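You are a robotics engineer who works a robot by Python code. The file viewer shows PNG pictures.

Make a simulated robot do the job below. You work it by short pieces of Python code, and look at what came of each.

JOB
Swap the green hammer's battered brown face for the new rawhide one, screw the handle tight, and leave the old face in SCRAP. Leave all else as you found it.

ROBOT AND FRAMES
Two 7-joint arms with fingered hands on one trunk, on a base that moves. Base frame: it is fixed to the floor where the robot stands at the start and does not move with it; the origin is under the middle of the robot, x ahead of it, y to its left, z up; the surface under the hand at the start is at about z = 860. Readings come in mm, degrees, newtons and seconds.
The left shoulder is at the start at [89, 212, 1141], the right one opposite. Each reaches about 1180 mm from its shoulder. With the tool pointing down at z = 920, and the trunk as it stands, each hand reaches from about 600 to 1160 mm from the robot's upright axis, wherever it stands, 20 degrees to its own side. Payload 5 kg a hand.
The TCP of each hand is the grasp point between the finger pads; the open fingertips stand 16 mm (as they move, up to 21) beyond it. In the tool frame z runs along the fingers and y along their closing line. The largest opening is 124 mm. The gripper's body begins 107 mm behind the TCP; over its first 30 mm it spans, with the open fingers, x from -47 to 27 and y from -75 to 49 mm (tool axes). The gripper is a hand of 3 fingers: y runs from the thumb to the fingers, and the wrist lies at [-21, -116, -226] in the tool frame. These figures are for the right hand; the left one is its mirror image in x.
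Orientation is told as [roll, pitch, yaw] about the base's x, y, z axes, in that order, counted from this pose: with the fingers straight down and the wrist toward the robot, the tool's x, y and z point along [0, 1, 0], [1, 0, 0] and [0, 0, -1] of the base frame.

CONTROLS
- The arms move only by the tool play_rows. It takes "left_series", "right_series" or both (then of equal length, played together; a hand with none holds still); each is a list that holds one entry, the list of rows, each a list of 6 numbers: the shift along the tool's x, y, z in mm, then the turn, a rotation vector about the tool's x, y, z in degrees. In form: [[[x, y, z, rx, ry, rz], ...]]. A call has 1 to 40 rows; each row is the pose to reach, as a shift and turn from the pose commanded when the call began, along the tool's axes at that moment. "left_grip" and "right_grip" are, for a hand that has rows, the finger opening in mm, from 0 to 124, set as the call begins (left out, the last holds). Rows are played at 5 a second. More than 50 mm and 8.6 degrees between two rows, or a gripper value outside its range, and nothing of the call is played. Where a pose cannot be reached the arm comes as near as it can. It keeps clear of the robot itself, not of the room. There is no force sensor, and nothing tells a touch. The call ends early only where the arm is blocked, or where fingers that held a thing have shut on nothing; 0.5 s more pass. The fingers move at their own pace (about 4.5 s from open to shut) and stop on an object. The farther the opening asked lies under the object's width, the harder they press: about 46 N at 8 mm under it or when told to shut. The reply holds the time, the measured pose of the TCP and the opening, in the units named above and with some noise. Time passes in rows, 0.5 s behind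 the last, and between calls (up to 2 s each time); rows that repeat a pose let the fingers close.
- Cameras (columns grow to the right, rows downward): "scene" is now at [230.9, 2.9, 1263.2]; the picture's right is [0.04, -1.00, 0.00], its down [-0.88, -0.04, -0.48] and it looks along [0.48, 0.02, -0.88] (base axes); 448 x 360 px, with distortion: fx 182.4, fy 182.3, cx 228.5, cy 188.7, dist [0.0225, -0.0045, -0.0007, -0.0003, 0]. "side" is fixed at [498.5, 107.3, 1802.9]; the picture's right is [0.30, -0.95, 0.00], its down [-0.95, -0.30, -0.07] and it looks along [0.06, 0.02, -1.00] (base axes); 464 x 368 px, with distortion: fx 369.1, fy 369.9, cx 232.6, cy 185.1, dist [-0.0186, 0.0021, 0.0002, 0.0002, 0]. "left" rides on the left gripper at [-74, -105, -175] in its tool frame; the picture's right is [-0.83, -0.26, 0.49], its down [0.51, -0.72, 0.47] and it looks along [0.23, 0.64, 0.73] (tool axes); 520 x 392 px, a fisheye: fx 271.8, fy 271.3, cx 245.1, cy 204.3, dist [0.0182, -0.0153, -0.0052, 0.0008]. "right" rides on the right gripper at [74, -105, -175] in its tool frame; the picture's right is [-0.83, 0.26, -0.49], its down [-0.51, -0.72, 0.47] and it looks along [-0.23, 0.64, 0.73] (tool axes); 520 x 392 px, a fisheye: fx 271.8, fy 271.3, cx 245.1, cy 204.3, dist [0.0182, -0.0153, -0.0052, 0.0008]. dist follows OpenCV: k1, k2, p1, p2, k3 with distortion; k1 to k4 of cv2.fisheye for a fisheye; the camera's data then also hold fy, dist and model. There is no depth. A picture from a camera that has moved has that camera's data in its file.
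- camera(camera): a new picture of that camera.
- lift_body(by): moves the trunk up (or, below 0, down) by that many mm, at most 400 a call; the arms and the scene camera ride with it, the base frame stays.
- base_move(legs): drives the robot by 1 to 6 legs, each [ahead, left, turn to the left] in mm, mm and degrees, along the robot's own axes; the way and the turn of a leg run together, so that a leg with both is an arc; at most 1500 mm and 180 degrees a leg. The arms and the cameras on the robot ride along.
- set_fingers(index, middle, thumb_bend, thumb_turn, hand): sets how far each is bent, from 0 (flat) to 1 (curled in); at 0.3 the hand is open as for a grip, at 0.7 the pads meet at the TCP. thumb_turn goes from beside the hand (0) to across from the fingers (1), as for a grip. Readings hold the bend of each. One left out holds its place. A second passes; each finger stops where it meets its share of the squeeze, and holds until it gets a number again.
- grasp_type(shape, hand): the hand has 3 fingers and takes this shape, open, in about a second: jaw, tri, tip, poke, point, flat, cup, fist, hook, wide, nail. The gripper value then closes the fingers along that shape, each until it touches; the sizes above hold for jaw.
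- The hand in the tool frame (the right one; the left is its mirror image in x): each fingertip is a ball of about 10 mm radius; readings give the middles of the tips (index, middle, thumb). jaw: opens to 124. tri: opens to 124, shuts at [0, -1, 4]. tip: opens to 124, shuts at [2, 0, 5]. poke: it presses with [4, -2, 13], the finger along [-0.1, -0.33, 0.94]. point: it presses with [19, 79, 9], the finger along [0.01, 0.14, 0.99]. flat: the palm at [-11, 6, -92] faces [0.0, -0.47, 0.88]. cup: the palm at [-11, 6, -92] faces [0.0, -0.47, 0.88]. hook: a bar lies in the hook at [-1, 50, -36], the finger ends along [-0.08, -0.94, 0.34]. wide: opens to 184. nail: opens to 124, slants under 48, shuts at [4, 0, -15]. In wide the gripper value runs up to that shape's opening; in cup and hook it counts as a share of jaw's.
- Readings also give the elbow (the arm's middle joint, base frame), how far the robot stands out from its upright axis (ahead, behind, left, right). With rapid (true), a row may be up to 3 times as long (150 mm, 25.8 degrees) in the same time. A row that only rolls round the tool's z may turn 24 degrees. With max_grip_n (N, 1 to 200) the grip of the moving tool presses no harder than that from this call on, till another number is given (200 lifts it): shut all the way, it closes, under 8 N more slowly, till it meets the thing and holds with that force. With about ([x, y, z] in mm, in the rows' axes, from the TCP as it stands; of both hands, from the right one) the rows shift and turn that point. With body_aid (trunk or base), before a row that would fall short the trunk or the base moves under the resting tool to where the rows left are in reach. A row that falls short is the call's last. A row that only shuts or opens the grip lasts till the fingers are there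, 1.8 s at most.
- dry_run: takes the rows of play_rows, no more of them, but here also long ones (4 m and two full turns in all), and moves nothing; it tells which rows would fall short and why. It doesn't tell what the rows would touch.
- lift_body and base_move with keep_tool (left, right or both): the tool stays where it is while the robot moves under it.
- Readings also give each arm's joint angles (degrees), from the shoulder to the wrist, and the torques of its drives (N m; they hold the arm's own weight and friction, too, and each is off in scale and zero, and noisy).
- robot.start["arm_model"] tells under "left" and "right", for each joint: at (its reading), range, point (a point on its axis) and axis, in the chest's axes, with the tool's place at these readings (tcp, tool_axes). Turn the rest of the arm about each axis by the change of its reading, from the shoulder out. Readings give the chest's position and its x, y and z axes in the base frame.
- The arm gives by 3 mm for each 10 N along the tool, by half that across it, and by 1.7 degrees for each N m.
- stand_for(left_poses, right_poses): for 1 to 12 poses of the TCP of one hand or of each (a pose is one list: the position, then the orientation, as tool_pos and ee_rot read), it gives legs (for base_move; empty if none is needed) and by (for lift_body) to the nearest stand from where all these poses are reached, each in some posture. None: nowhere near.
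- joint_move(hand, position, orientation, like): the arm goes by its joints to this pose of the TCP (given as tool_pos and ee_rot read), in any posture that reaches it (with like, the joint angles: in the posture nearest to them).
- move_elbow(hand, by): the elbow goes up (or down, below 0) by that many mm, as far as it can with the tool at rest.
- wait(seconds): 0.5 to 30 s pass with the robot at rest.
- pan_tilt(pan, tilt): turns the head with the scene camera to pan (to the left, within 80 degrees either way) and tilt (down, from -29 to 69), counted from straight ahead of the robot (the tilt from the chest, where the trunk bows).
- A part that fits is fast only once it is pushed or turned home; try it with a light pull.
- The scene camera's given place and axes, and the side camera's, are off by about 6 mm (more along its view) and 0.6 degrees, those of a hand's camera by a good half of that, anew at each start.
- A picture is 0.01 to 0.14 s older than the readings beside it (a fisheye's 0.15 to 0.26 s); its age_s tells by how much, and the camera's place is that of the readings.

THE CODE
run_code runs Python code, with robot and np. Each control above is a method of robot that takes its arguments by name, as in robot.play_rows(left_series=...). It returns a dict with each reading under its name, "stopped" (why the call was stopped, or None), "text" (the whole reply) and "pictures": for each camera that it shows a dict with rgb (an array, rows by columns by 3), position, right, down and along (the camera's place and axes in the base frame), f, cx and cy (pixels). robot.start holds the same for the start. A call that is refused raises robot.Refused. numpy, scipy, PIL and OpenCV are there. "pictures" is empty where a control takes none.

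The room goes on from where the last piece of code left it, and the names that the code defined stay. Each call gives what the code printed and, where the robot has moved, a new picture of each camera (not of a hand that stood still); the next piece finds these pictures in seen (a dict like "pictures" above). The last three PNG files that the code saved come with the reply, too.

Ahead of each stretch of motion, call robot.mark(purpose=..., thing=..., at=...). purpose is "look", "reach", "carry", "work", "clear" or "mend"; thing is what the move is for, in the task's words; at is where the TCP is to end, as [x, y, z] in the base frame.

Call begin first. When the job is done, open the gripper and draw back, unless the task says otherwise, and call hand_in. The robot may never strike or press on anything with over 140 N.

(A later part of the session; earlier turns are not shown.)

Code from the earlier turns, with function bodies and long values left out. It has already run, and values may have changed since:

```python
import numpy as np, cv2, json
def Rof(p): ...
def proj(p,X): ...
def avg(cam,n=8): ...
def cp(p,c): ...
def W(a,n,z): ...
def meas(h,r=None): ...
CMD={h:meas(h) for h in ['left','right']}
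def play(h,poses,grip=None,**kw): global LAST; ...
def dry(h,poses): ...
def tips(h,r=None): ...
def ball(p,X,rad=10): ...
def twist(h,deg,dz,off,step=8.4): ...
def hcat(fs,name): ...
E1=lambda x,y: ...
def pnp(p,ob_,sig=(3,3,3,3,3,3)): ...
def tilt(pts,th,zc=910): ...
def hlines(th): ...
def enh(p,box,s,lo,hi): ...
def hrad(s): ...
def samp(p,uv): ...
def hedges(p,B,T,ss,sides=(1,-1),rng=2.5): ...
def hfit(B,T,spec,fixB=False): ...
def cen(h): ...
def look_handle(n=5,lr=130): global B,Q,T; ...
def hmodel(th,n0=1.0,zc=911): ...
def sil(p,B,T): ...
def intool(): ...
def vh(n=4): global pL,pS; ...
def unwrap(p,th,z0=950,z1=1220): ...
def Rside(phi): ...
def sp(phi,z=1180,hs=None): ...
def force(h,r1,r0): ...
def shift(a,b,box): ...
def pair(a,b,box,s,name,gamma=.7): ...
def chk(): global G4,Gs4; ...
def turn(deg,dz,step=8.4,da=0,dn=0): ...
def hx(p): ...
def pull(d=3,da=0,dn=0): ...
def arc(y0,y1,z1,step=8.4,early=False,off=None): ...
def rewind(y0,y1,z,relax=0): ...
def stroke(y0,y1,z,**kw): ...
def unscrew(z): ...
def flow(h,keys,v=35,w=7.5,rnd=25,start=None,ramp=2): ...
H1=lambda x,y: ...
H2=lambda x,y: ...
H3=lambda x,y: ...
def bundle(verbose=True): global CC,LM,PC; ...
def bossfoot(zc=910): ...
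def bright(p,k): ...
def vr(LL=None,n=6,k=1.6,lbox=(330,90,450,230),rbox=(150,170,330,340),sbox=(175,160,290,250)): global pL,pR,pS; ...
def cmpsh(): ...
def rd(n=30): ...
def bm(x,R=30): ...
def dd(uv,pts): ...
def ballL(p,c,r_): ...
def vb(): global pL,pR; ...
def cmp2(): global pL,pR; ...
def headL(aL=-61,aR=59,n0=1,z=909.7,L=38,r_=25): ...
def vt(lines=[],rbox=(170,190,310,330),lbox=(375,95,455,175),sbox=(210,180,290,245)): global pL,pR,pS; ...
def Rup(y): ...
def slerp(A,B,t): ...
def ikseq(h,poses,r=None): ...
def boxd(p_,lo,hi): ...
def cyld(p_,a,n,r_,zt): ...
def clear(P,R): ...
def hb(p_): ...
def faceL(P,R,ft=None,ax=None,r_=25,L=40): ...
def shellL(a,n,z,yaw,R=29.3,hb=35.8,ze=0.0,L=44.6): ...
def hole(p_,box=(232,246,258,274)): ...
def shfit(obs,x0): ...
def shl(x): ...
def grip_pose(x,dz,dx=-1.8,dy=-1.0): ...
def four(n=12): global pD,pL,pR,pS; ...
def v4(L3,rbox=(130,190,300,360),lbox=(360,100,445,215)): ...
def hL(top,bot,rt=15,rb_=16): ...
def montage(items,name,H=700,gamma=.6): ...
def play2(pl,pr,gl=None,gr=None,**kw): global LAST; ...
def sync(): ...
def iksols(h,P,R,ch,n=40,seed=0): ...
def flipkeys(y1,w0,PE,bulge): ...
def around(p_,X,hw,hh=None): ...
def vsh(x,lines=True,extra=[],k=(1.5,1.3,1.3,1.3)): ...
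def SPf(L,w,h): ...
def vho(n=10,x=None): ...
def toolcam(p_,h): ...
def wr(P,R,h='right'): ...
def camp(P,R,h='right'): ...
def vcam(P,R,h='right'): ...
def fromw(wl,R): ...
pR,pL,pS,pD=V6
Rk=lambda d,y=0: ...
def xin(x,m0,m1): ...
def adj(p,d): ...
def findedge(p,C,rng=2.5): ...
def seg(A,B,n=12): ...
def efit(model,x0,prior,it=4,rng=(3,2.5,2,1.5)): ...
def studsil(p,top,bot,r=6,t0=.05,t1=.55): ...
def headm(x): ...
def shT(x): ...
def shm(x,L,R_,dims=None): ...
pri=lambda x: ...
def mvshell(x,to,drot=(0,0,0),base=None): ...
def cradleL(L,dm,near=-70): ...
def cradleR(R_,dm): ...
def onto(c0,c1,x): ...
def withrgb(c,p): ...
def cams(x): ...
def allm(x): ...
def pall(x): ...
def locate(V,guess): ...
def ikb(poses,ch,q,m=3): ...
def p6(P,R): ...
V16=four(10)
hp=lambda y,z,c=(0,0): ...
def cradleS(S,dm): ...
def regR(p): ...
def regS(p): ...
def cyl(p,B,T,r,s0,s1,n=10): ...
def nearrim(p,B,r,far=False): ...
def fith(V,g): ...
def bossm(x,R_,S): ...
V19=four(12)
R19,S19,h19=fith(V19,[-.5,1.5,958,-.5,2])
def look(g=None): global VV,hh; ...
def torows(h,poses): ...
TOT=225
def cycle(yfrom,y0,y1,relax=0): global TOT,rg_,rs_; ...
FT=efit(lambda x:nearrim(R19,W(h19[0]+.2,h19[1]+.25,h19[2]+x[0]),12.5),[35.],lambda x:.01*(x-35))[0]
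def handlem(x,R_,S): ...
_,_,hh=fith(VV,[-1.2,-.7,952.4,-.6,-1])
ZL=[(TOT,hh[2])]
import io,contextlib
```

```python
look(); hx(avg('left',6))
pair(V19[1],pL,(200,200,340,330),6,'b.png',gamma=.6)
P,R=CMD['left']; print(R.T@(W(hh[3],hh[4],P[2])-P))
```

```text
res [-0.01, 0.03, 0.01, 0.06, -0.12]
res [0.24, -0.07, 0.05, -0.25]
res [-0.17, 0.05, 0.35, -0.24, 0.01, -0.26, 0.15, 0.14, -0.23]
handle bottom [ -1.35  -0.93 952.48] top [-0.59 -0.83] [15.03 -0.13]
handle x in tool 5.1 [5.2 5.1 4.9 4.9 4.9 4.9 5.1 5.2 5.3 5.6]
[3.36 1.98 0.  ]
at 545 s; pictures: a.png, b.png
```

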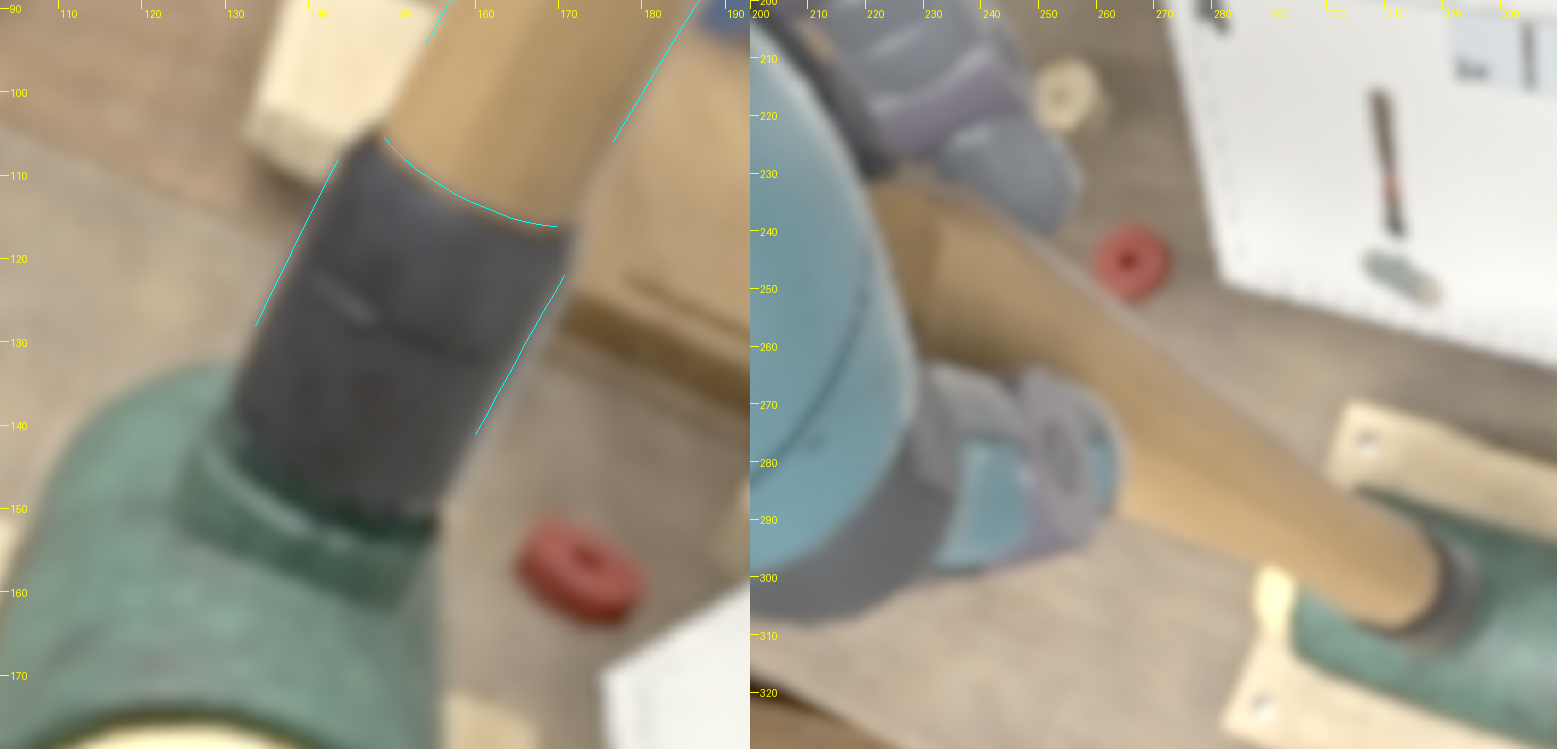

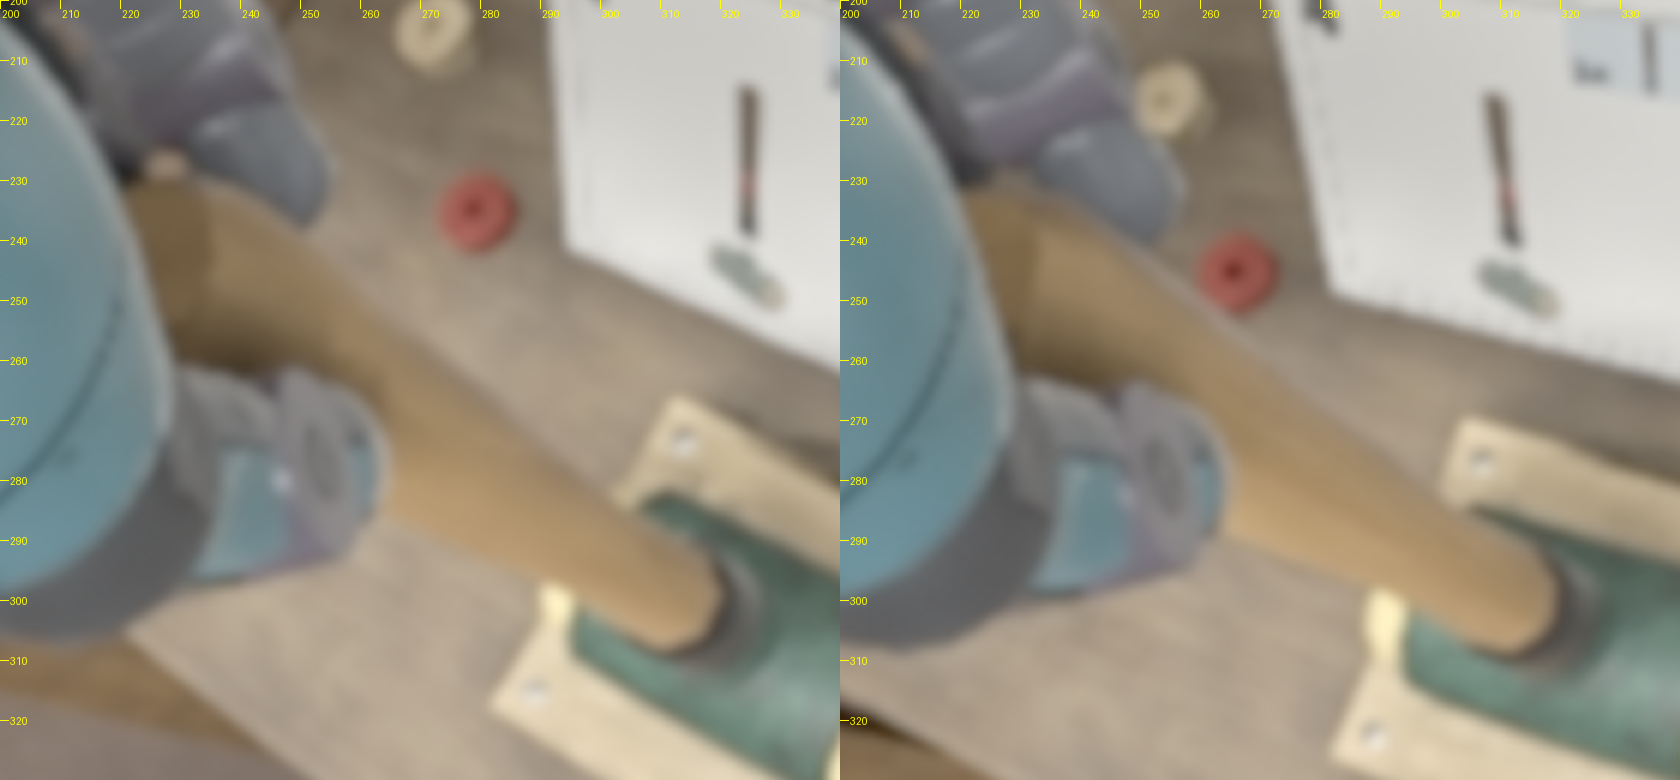

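```python
AXC=W(-.6,-1.1,0); OFF=np.array([2.9,1.2,0])
def cycle(yfrom,y0,y1,relax=0,regrip=True):
    global TOT,rg_,rs_,GL_
    z=hh[2]+248
    with contextlib.redirect_stdout(io.StringIO()):
        if regrip:
            r=rewind(yfrom,y0,z,relax=relax); assert not r['stopped']
            rg_=play('left',[CMD['left']],grip=19); assert 21<rg_['left_width']<31
        rs_=stroke(y0,y1,z-.4-(y0-y1)/360*1.75); TOT+=y0-y1; assert not rs_['stopped']
        z0=hh[2]; look()
    print('TOTAL',TOT,'handle',hh[:5].round(2),'dz %.2f'%(hh[2]-z0),'w',rg_['left_width'],rs_['left_width'],'tq',rs_['left_joint torques'],rs_['left_ee_rot'],rs_['left_fingertips'])
    return hh[2]-z0
for i in range(3):
    dz=cycle(-120,60,-120,relax=.4,regrip=i>0); ZL.append((TOT,hh[2]))
    if dz>-.55 or np.abs(hh[3:5]).max()>5: print('check'); break
```

```text
TOTAL 1135 handle [ -1.47  -0.67 951.59  -0.31   1.5 ] dz -0.89 w 24.5 23.8 tq [45.52, -1.02, 13.36, -0.37, 1.01, 0.35, 0.15] [0.3, -0.1, -120.0] [[-9.9, 19.5, 5.2], [15.0, 21.0, 4.6], [1.0, -23.4, 2.6]]
TOTAL 1315 handle [ -1.51  -0.9  950.6   -0.93  -0.67] dz -0.99 w 24.9 24.4 tq [46.05, 0.13, 13.31, -0.63, 1.0, -0.25, 0.16] [0.4, 0.1, -119.8] [[-8.9, 21.1, 5.5], [15.6, 21.1, 5.5], [0.7, -21.5, 2.6]]
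TOTAL 1495 handle [ -1.5   -0.7  949.75  -0.64   1.02] dz -0.85 w 24.6 24.5 tq [47.55, -0.04, 14.44, -1.03, 1.17, 0.6, 0.1] [0.3, -0.2, -120.0] [[-9.2, 19.6, 4.4], [15.0, 20.8, 4.0], [0.2, -21.7, 2.5]]
at 588 s; pictures: scene, left, side, a.png
```

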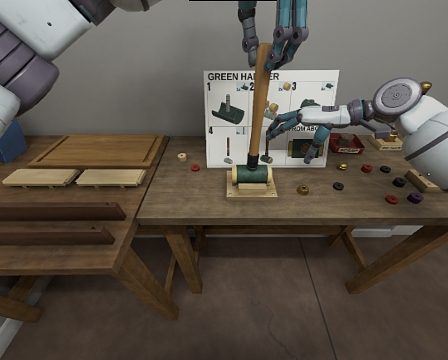

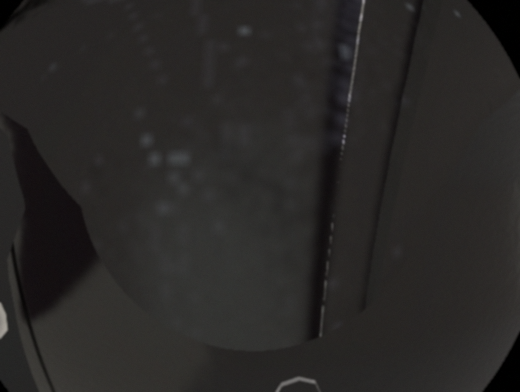

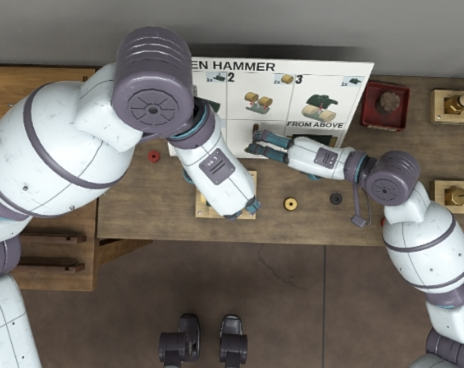

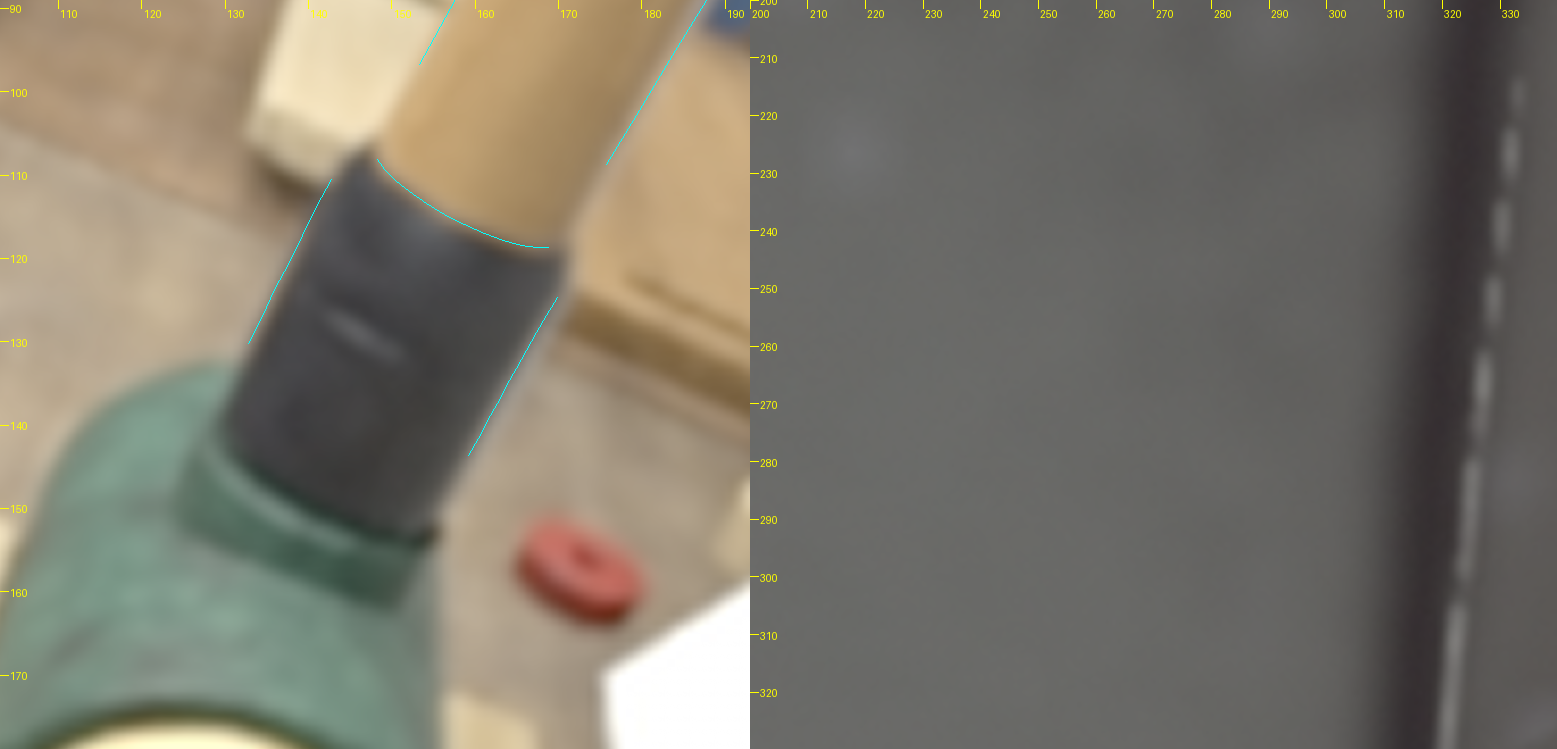

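```python
r=rewind(-120,55,hh[2]+248,relax=.4)
def octf(p,P,R,name=None):
    # top octagon of the handle in the tool frame: centre, z, radius, phase of a corner from tool x
    def m(x):
        cs=[np.array([x[0]+x[3]*np.cos(t),x[1]+x[3]*np.sin(t),x[2]]) for t in np.radians(x[4]+45*np.arange(9))]; o=[]
        for i in range(8):
            if i in use: o.append((p,[P+R@(cs[i]+(cs[i+1]-cs[i])*t) for t in np.linspace(.15,.85,6)]))
        return o
    best=[]
    for ph in np.arange(0,45,2.5):
      for cx_ in np.arange(0,7.1,.5):
        for cy_ in np.arange(-2,5.1,.5):
            t=np.radians(ph+45*np.arange(9)); cs=np.c_[cx_+RT*np.cos(t),cy_+RT*np.sin(t),np.full(9,-23.)]
            uv=proj(p,P+cs@R.T); f=np.linspace(.08,.92,7)[None,:,None]; pts=(uv[:-1,None]+(uv[1:]-uv[:-1])[:,None]*f).reshape(-1,2)
            d=uv[1:]-uv[:-1]; nn=np.repeat(np.c_[-d[:,1],d[:,0]]/np.linalg.norm(d,axis=1)[:,None],7,0)
            ok=pts[:,0]>222+(pts[:,1]-232)*.3
            best.append((pts[ok],nn[ok],ph,cx_,cy_))
    from scipy.ndimage import map_coordinates as mc
    g=np.log(np.asarray(p['rgb'],float)[...,0]+5)
    sc=[np.minimum(np.abs(mc(g,(a+.7*b).T[::-1],order=1)-mc(g,(a-.7*b).T[::-1],order=1)),.07).mean() for a,b,*_ in best]
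    a,b,ph,cx_,cy_=best[int(np.argmax(sc))]; t=np.radians(ph+45*np.arange(9))
    return (ph,cx_,cy_,max(sc)),[list(P+np.c_[cx_+RT*np.cos(t),cy_+RT*np.sin(t),np.full(9,-23.)]@R.T)]
def toolof(p):
    Rc=np.array([[-0.83,-0.26,0.49],[0.51,-0.72,0.47],[0.23,0.64,0.73]]).T; U,_,Vt=np.linalg.svd(Rof(p)@Rc.T); R=U@Vt; return p['position']-R@np.array([-74,-105,-175.]),R
GO=avg('left',12); Pm,Rm=meas('left'); Pm=GO['position']-Rm@np.array([-74,-105,-175.]); cGO=cp(GO,'left')
RT=12.8; it=[]
for p_ in (V16[1],V19[1],GO):
    c_=withrgb(cGO,p_); res,L_=octf(c_,Pm,Rm); print(res); it.append((bright(c_,1.3),(208,220,258,270),L_))
montage(it,'a.png',H=600); montage([(a,b,[]) for a,b,c in it],'b.png',H=600)
```

```text
left t 594.2 stop None loc [   0.53   -0.88 1197.7 ] rpy [-0.1, -0.1, 55.1] d [-1.87 -0.7  -0.05] drot [ 0.02 -0.14  0.1 ] w 43.5
   tips [[-9.7, 30.0, 3.9], [16.0, 31.1, 4.1], [-1.1, -31.7, 3.0]] q [157.1, 15.9, -92.6, 100.7, 90.6, -110.1, 117.7] tq [39.11, 3.02, 13.53, -8.96, -0.91, -0.39, 0.15] chest [-58.0, 39.8, 1150.9]
(np.float64(30.0), np.float64(3.5), np.float64(1.5), np.float64(0.0495057221815041))
(np.float64(35.0), np.float64(3.0), np.float64(4.0), np.float64(0.06572328725997487))
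(np.float64(22.5), np.float64(3.5), np.float64(2.5), np.float64(0.06212381577001733))
at 595 s; pictures: scene, left, side, a.png, b.png
```

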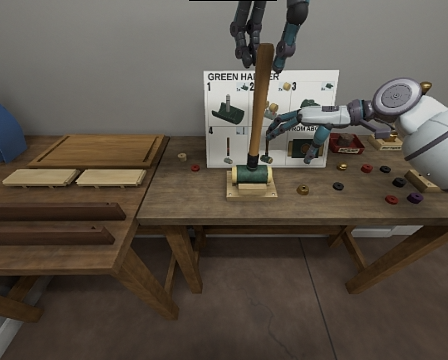

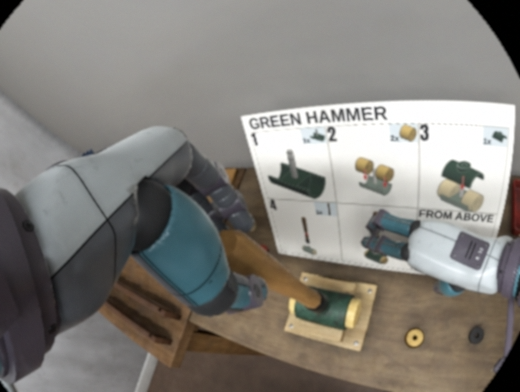

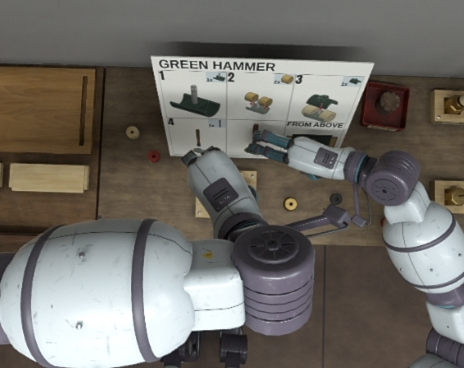

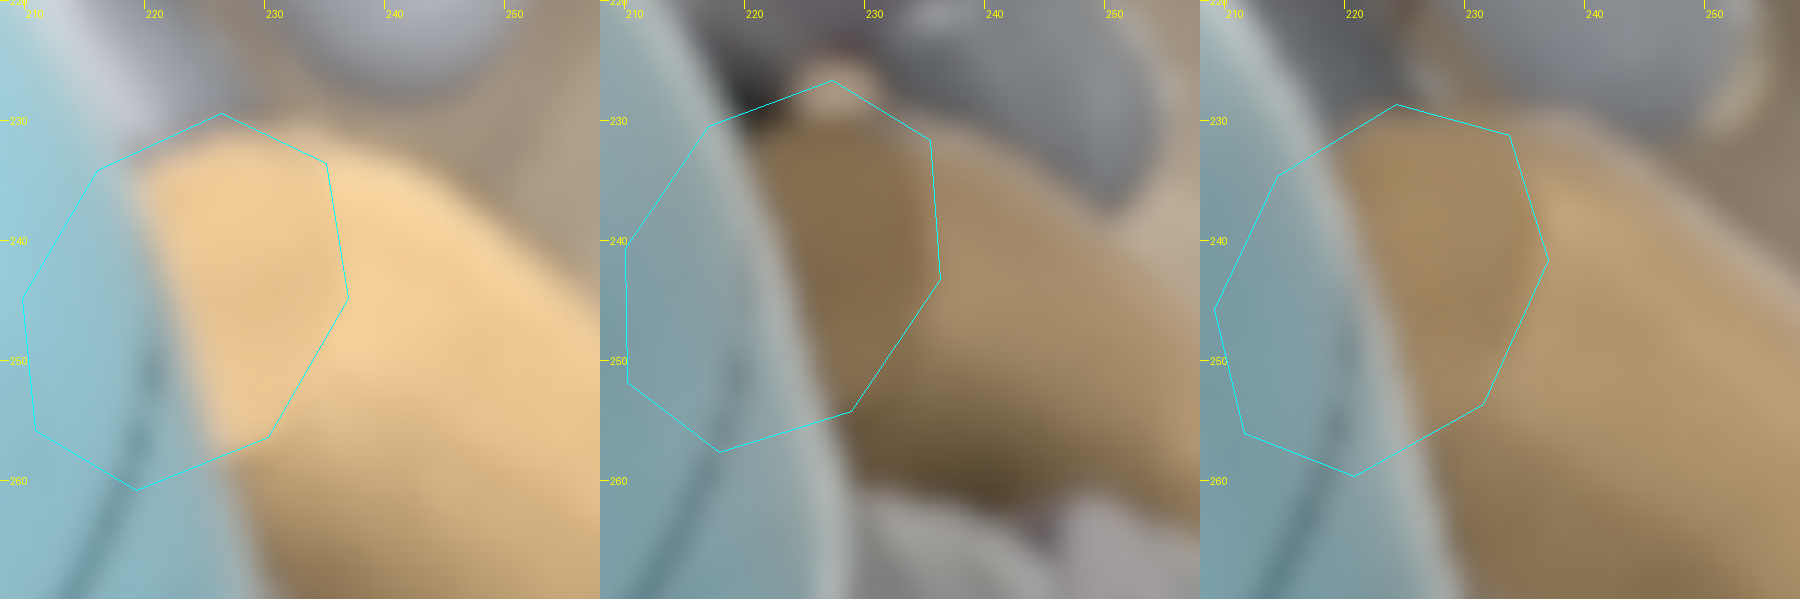

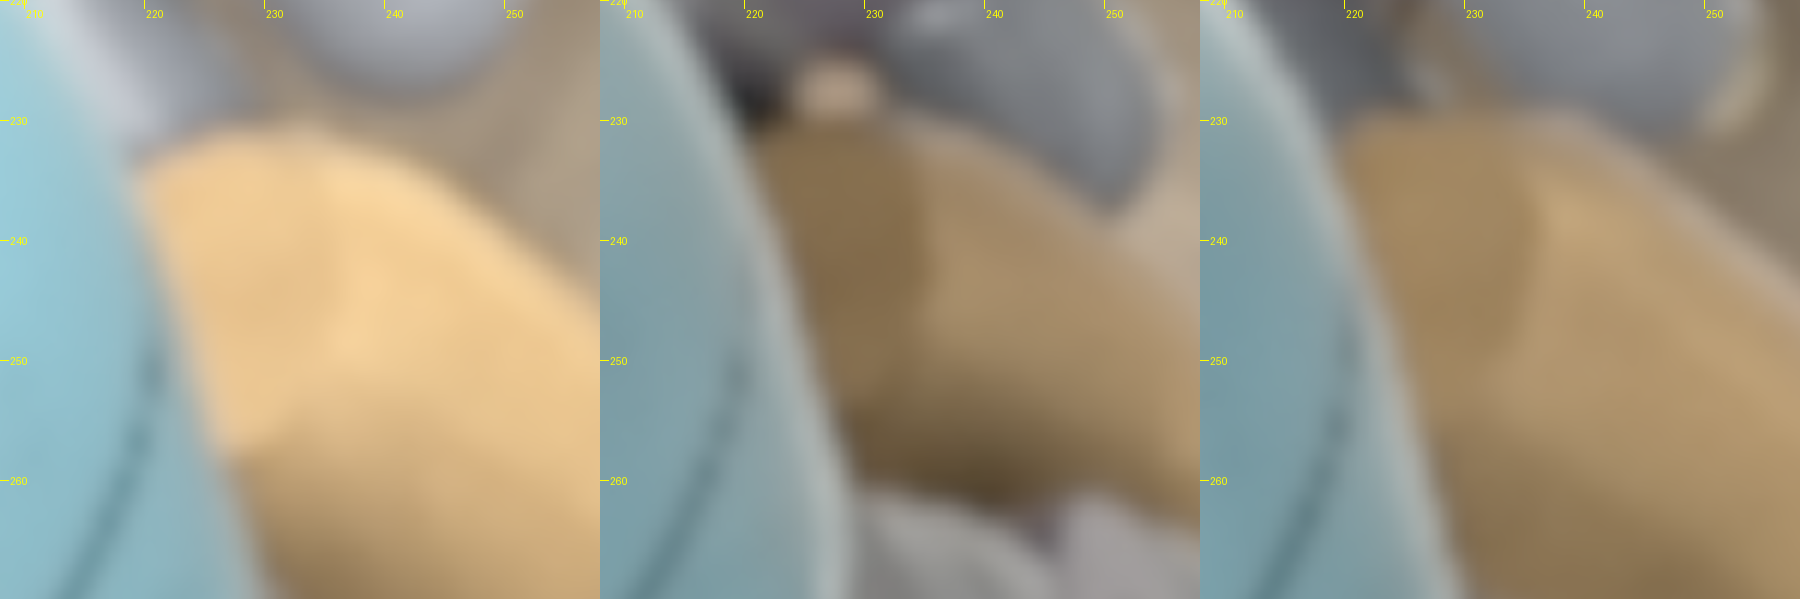

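```python
YAW=55
def turn(d,step=8.4,show_=True):
    global YAW,TOT,rs_
    z=CMD['left'][0][2]
    with contextlib.redirect_stdout(io.StringIO()):
        rs_=stroke(YAW,YAW-d,z-d/360*1.75,step=step); TOT+=d; YAW-=d; z0=hh[2]; look()
    lag=(rs_['left_ee_rot'][2]-YAW+180)%360-180
    print('TOTAL',TOT,'yaw',YAW,'lag %.1f'%lag,'handle',hh[:5].round(2),'dz %.2f'%(hh[2]-z0),'w',rs_['left_width'],'tq',rs_['left_joint torques'],rs_['left_fingertips'],rs_['stopped'])
    return hh[2]-z0,lag
rg_=play('left',[CMD['left']],grip=19)
dz,lag=turn(90)
if dz<-.25 and lag<.35 and rs_['left_joint torques'][6]>-.05 and np.abs(hh[3:5]).max()<4: dz,lag=turn(90)
```

```text
left t 599.5 stop None loc [   1.15   -0.53 1197.4 ] rpy [0.0, -0.2, 55.1] d [-1.25 -0.35 -0.35] drot [ 0.16 -0.11  0.1 ] w 24.7
   tips [[-8.3, 21.6, 5.3], [14.8, 18.1, 4.5], [-0.8, -22.8, 3.2]] q [157.1, 15.8, -92.6, 100.6, 90.6, -110.2, 117.6] tq [39.08, 2.74, 14.92, -9.01, -1.44, -0.03, 0.23] chest [-58.0, 39.7, 1150.9]
TOTAL 1585 yaw -35 lag 0.2 handle [ -1.65  -1.   949.33  -0.6   -0.75] dz -0.41 w 24.6 tq [41.77, -1.61, 16.98, -7.01, -0.52, 1.3, 0.15] [[-8.3, 21.6, 5.3], [14.8, 18.1, 4.5], [-0.8, -22.8, 3.2]] None
TOTAL 1675 yaw -125 lag 0.1 handle [ -1.72  -0.82 948.89  -2.15   0.42] dz -0.44 w 23.7 tq [50.38, 0.94, 15.76, -0.98, 1.57, 0.16, 0.24] [[-8.3, 21.6, 5.3], [15.6, 18.7, 3.6], [0.4, -22.6, 2.8]] None
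at 614 s; pictures: scene, left, side, a.png
```

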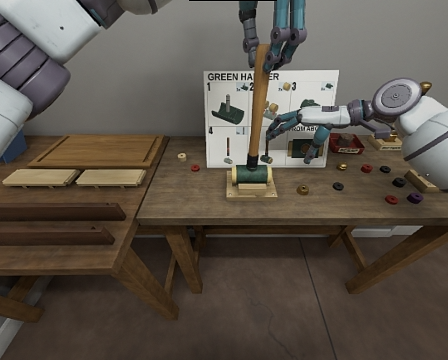

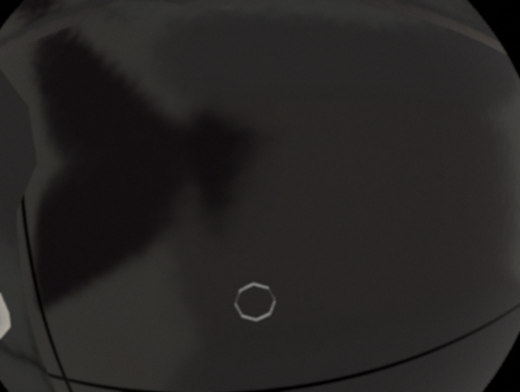

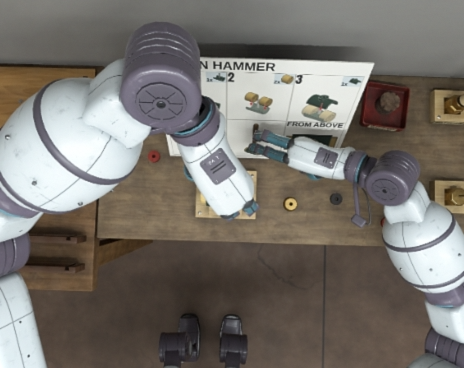

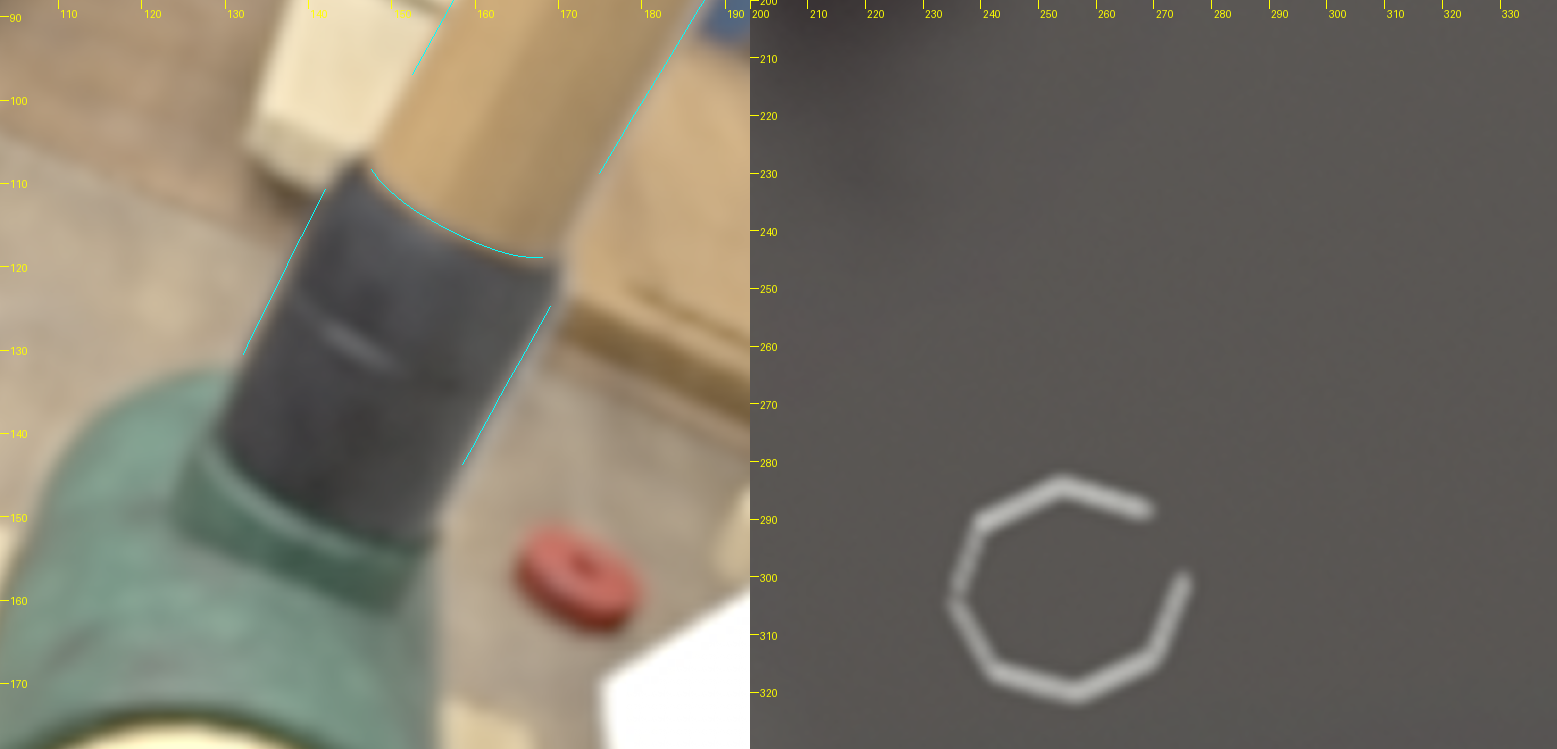

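```python
AXC=W(-.9,-1.1,0)
def phase(p=None):
    res,L_=octf(withrgb(cGO,p or VV[1]),Pm,Rm); return np.array(res).round(3)
with contextlib.redirect_stdout(io.StringIO()):
    r=rewind(-125,55,hh[2]+248,relax=.4); YAW=55
    rg_=play('left',[CMD['left']],grip=19)
PH=[avg('left',8)]; print(rg_['left_width'],rg_['left_joint torques'],phase(PH[0]))
for d in (70,40,35,35):
    dz,lag=turn(d); PH.append(VV[1]); print(phase())
    if dz>-d/360*1.75*.5 or lag>.45 or rs_['left_joint torques'][6]<-.03 or np.abs(hh[3:5]).max()>4: break
montage([(bright(p_,1.3),(208,215,268,295),[]) for p_ in PH],'b.png',H=500)
```

```text
23.5 [36.6, 2.63, 13.44, -8.67, -0.81, -0.22, 0.02] [0.   3.   4.   0.06]
TOTAL 1745 yaw -15 lag -0.3 handle [ -1.56  -0.83 948.57  -1.48  -1.07] dz -0.32 w 23.1 tq [37.9, -2.43, 15.45, -7.49, -0.52, 1.02, 0.16] [[-9.5, 21.5, 5.2], [15.9, 20.3, 4.0], [-1.4, -22.8, 3.0]] None
[0.   3.5  3.   0.06]
TOTAL 1785 yaw -55 lag -0.2 handle [ -1.6   -0.69 948.41  -1.37  -0.77] dz -0.16 w 23.0 tq [41.38, -0.51, 16.12, -6.2, -0.1, 0.87, 0.05] [[-7.6, 21.4, 4.6], [15.3, 20.0, 4.4], [-1.4, -22.8, 3.0]] None
[0.   3.   4.   0.05]
TOTAL 1820 yaw -90 lag 0.0 handle [ -1.63  -0.76 948.24  -1.72   0.2 ] dz -0.17 w 22.1 tq [43.38, 0.67, 14.56, -1.76, 0.89, 0.23, 0.12] [[-7.6, 21.4, 4.6], [15.3, 20.0, 4.4], [0.0, -22.1, 3.6]] None
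[35.    3.5   3.    0.06]
TOTAL 1855 yaw -125 lag 0.0 handle [ -1.73  -0.88 948.18  -1.83   0.16] dz -0.05 w 22.6 tq [47.12, 0.78, 14.13, -1.43, 0.99, -0.19, 0.15] [[-7.6, 21.4, 4.6], [15.3, 20.0, 4.4], [-1.0, -23.3, 4.0]] None
[2.5  5.   0.5  0.01]
at 646 s; pictures: scene, side, a.png, b.png
```

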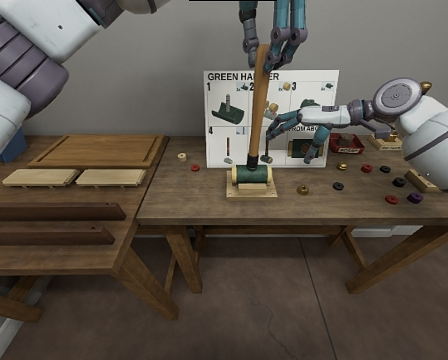

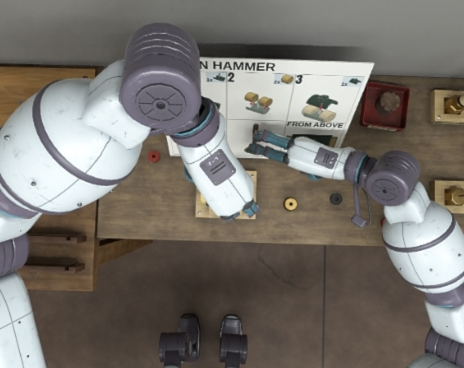

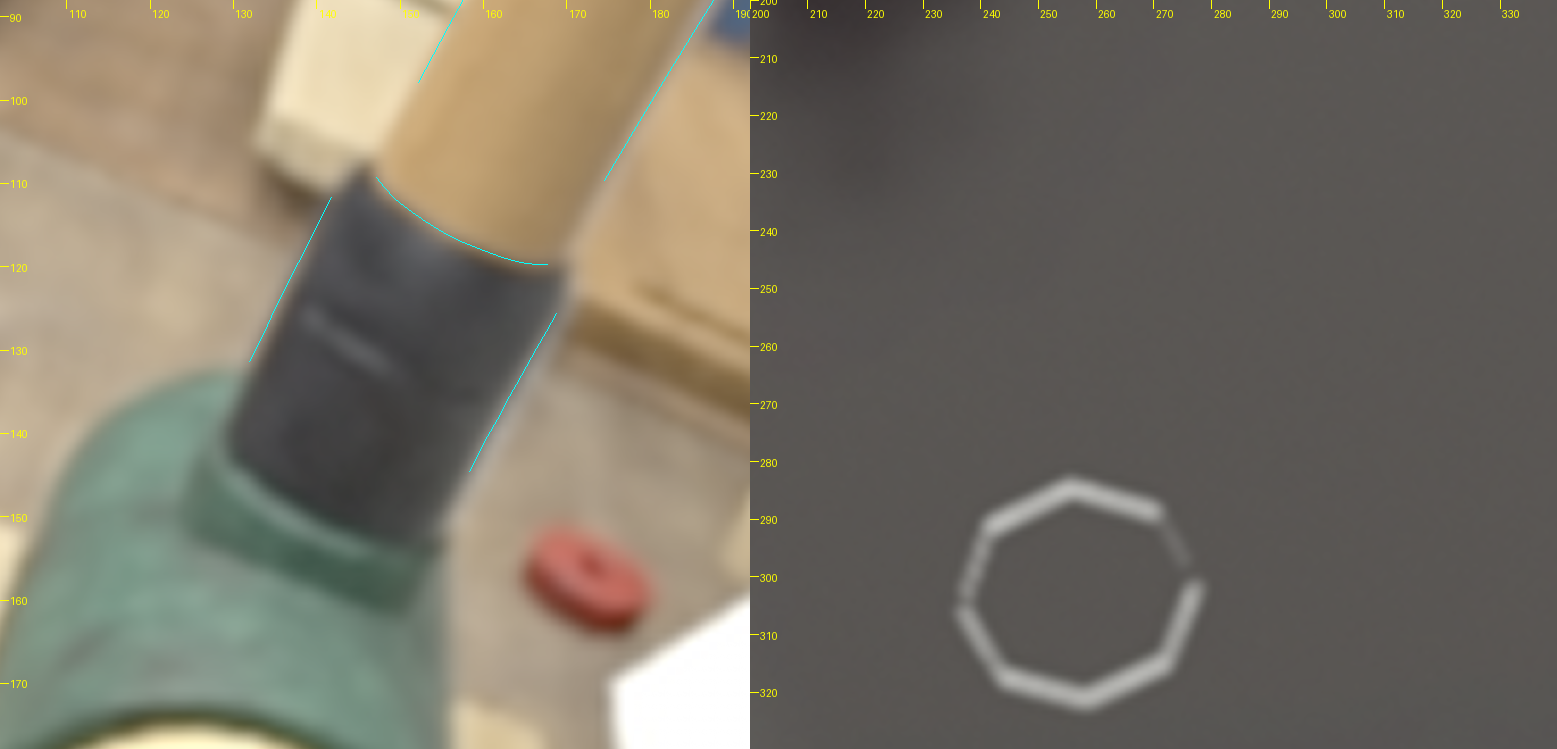

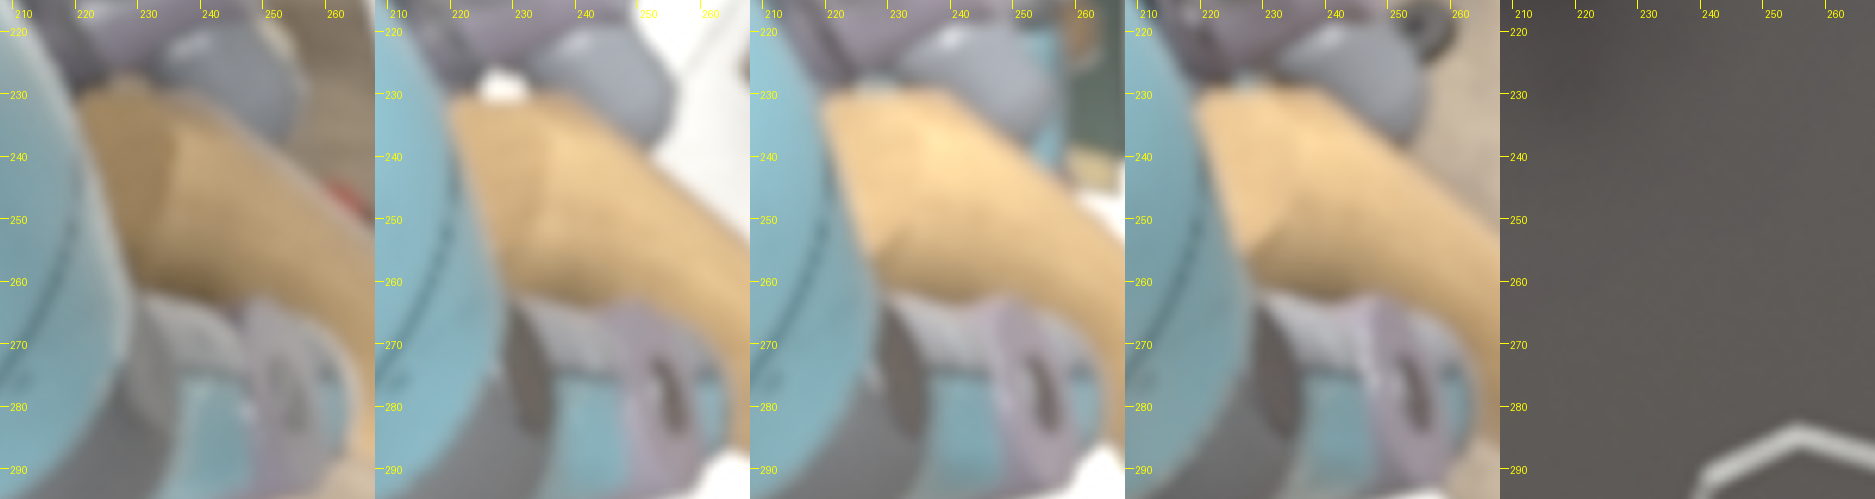

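```python
with contextlib.redirect_stdout(io.StringIO()):
    r=rewind(-125,55,hh[2]+248,relax=.4); YAW=55
ro_=r
GO2=avg('left',14); print(phase(GO),phase(GO2)); 
look()
montage([(bright(p_,1.5),(208,215,268,275),[]) for p_ in (GO,PH[0],GO2)],'b.png',H=600,gamma=.9)
montage([(bright(p_,1.3),(290,275,340,325),[]) for p_ in (GO,PH[0],GO2)],'c.png',H=600,gamma=.9)
```

```text
[22.5   3.5   2.5   0.06] [20.    4.5   2.5   0.06]
res [-0.01, 0.02, 0.02, 0.07, -0.15]
res [0.15, -0.06, 0.05, -0.17]
res [-0.08, 0.04, 0.2, -0.28, -0.02, -0.2, 0.13, 0.19, -0.19]
handle bottom [ -1.8   -0.85 947.88] top [-0.67  0.36] [15.11 -0.08]
at 659 s; pictures: scene, left, side, a.png, b.png, c.png
```

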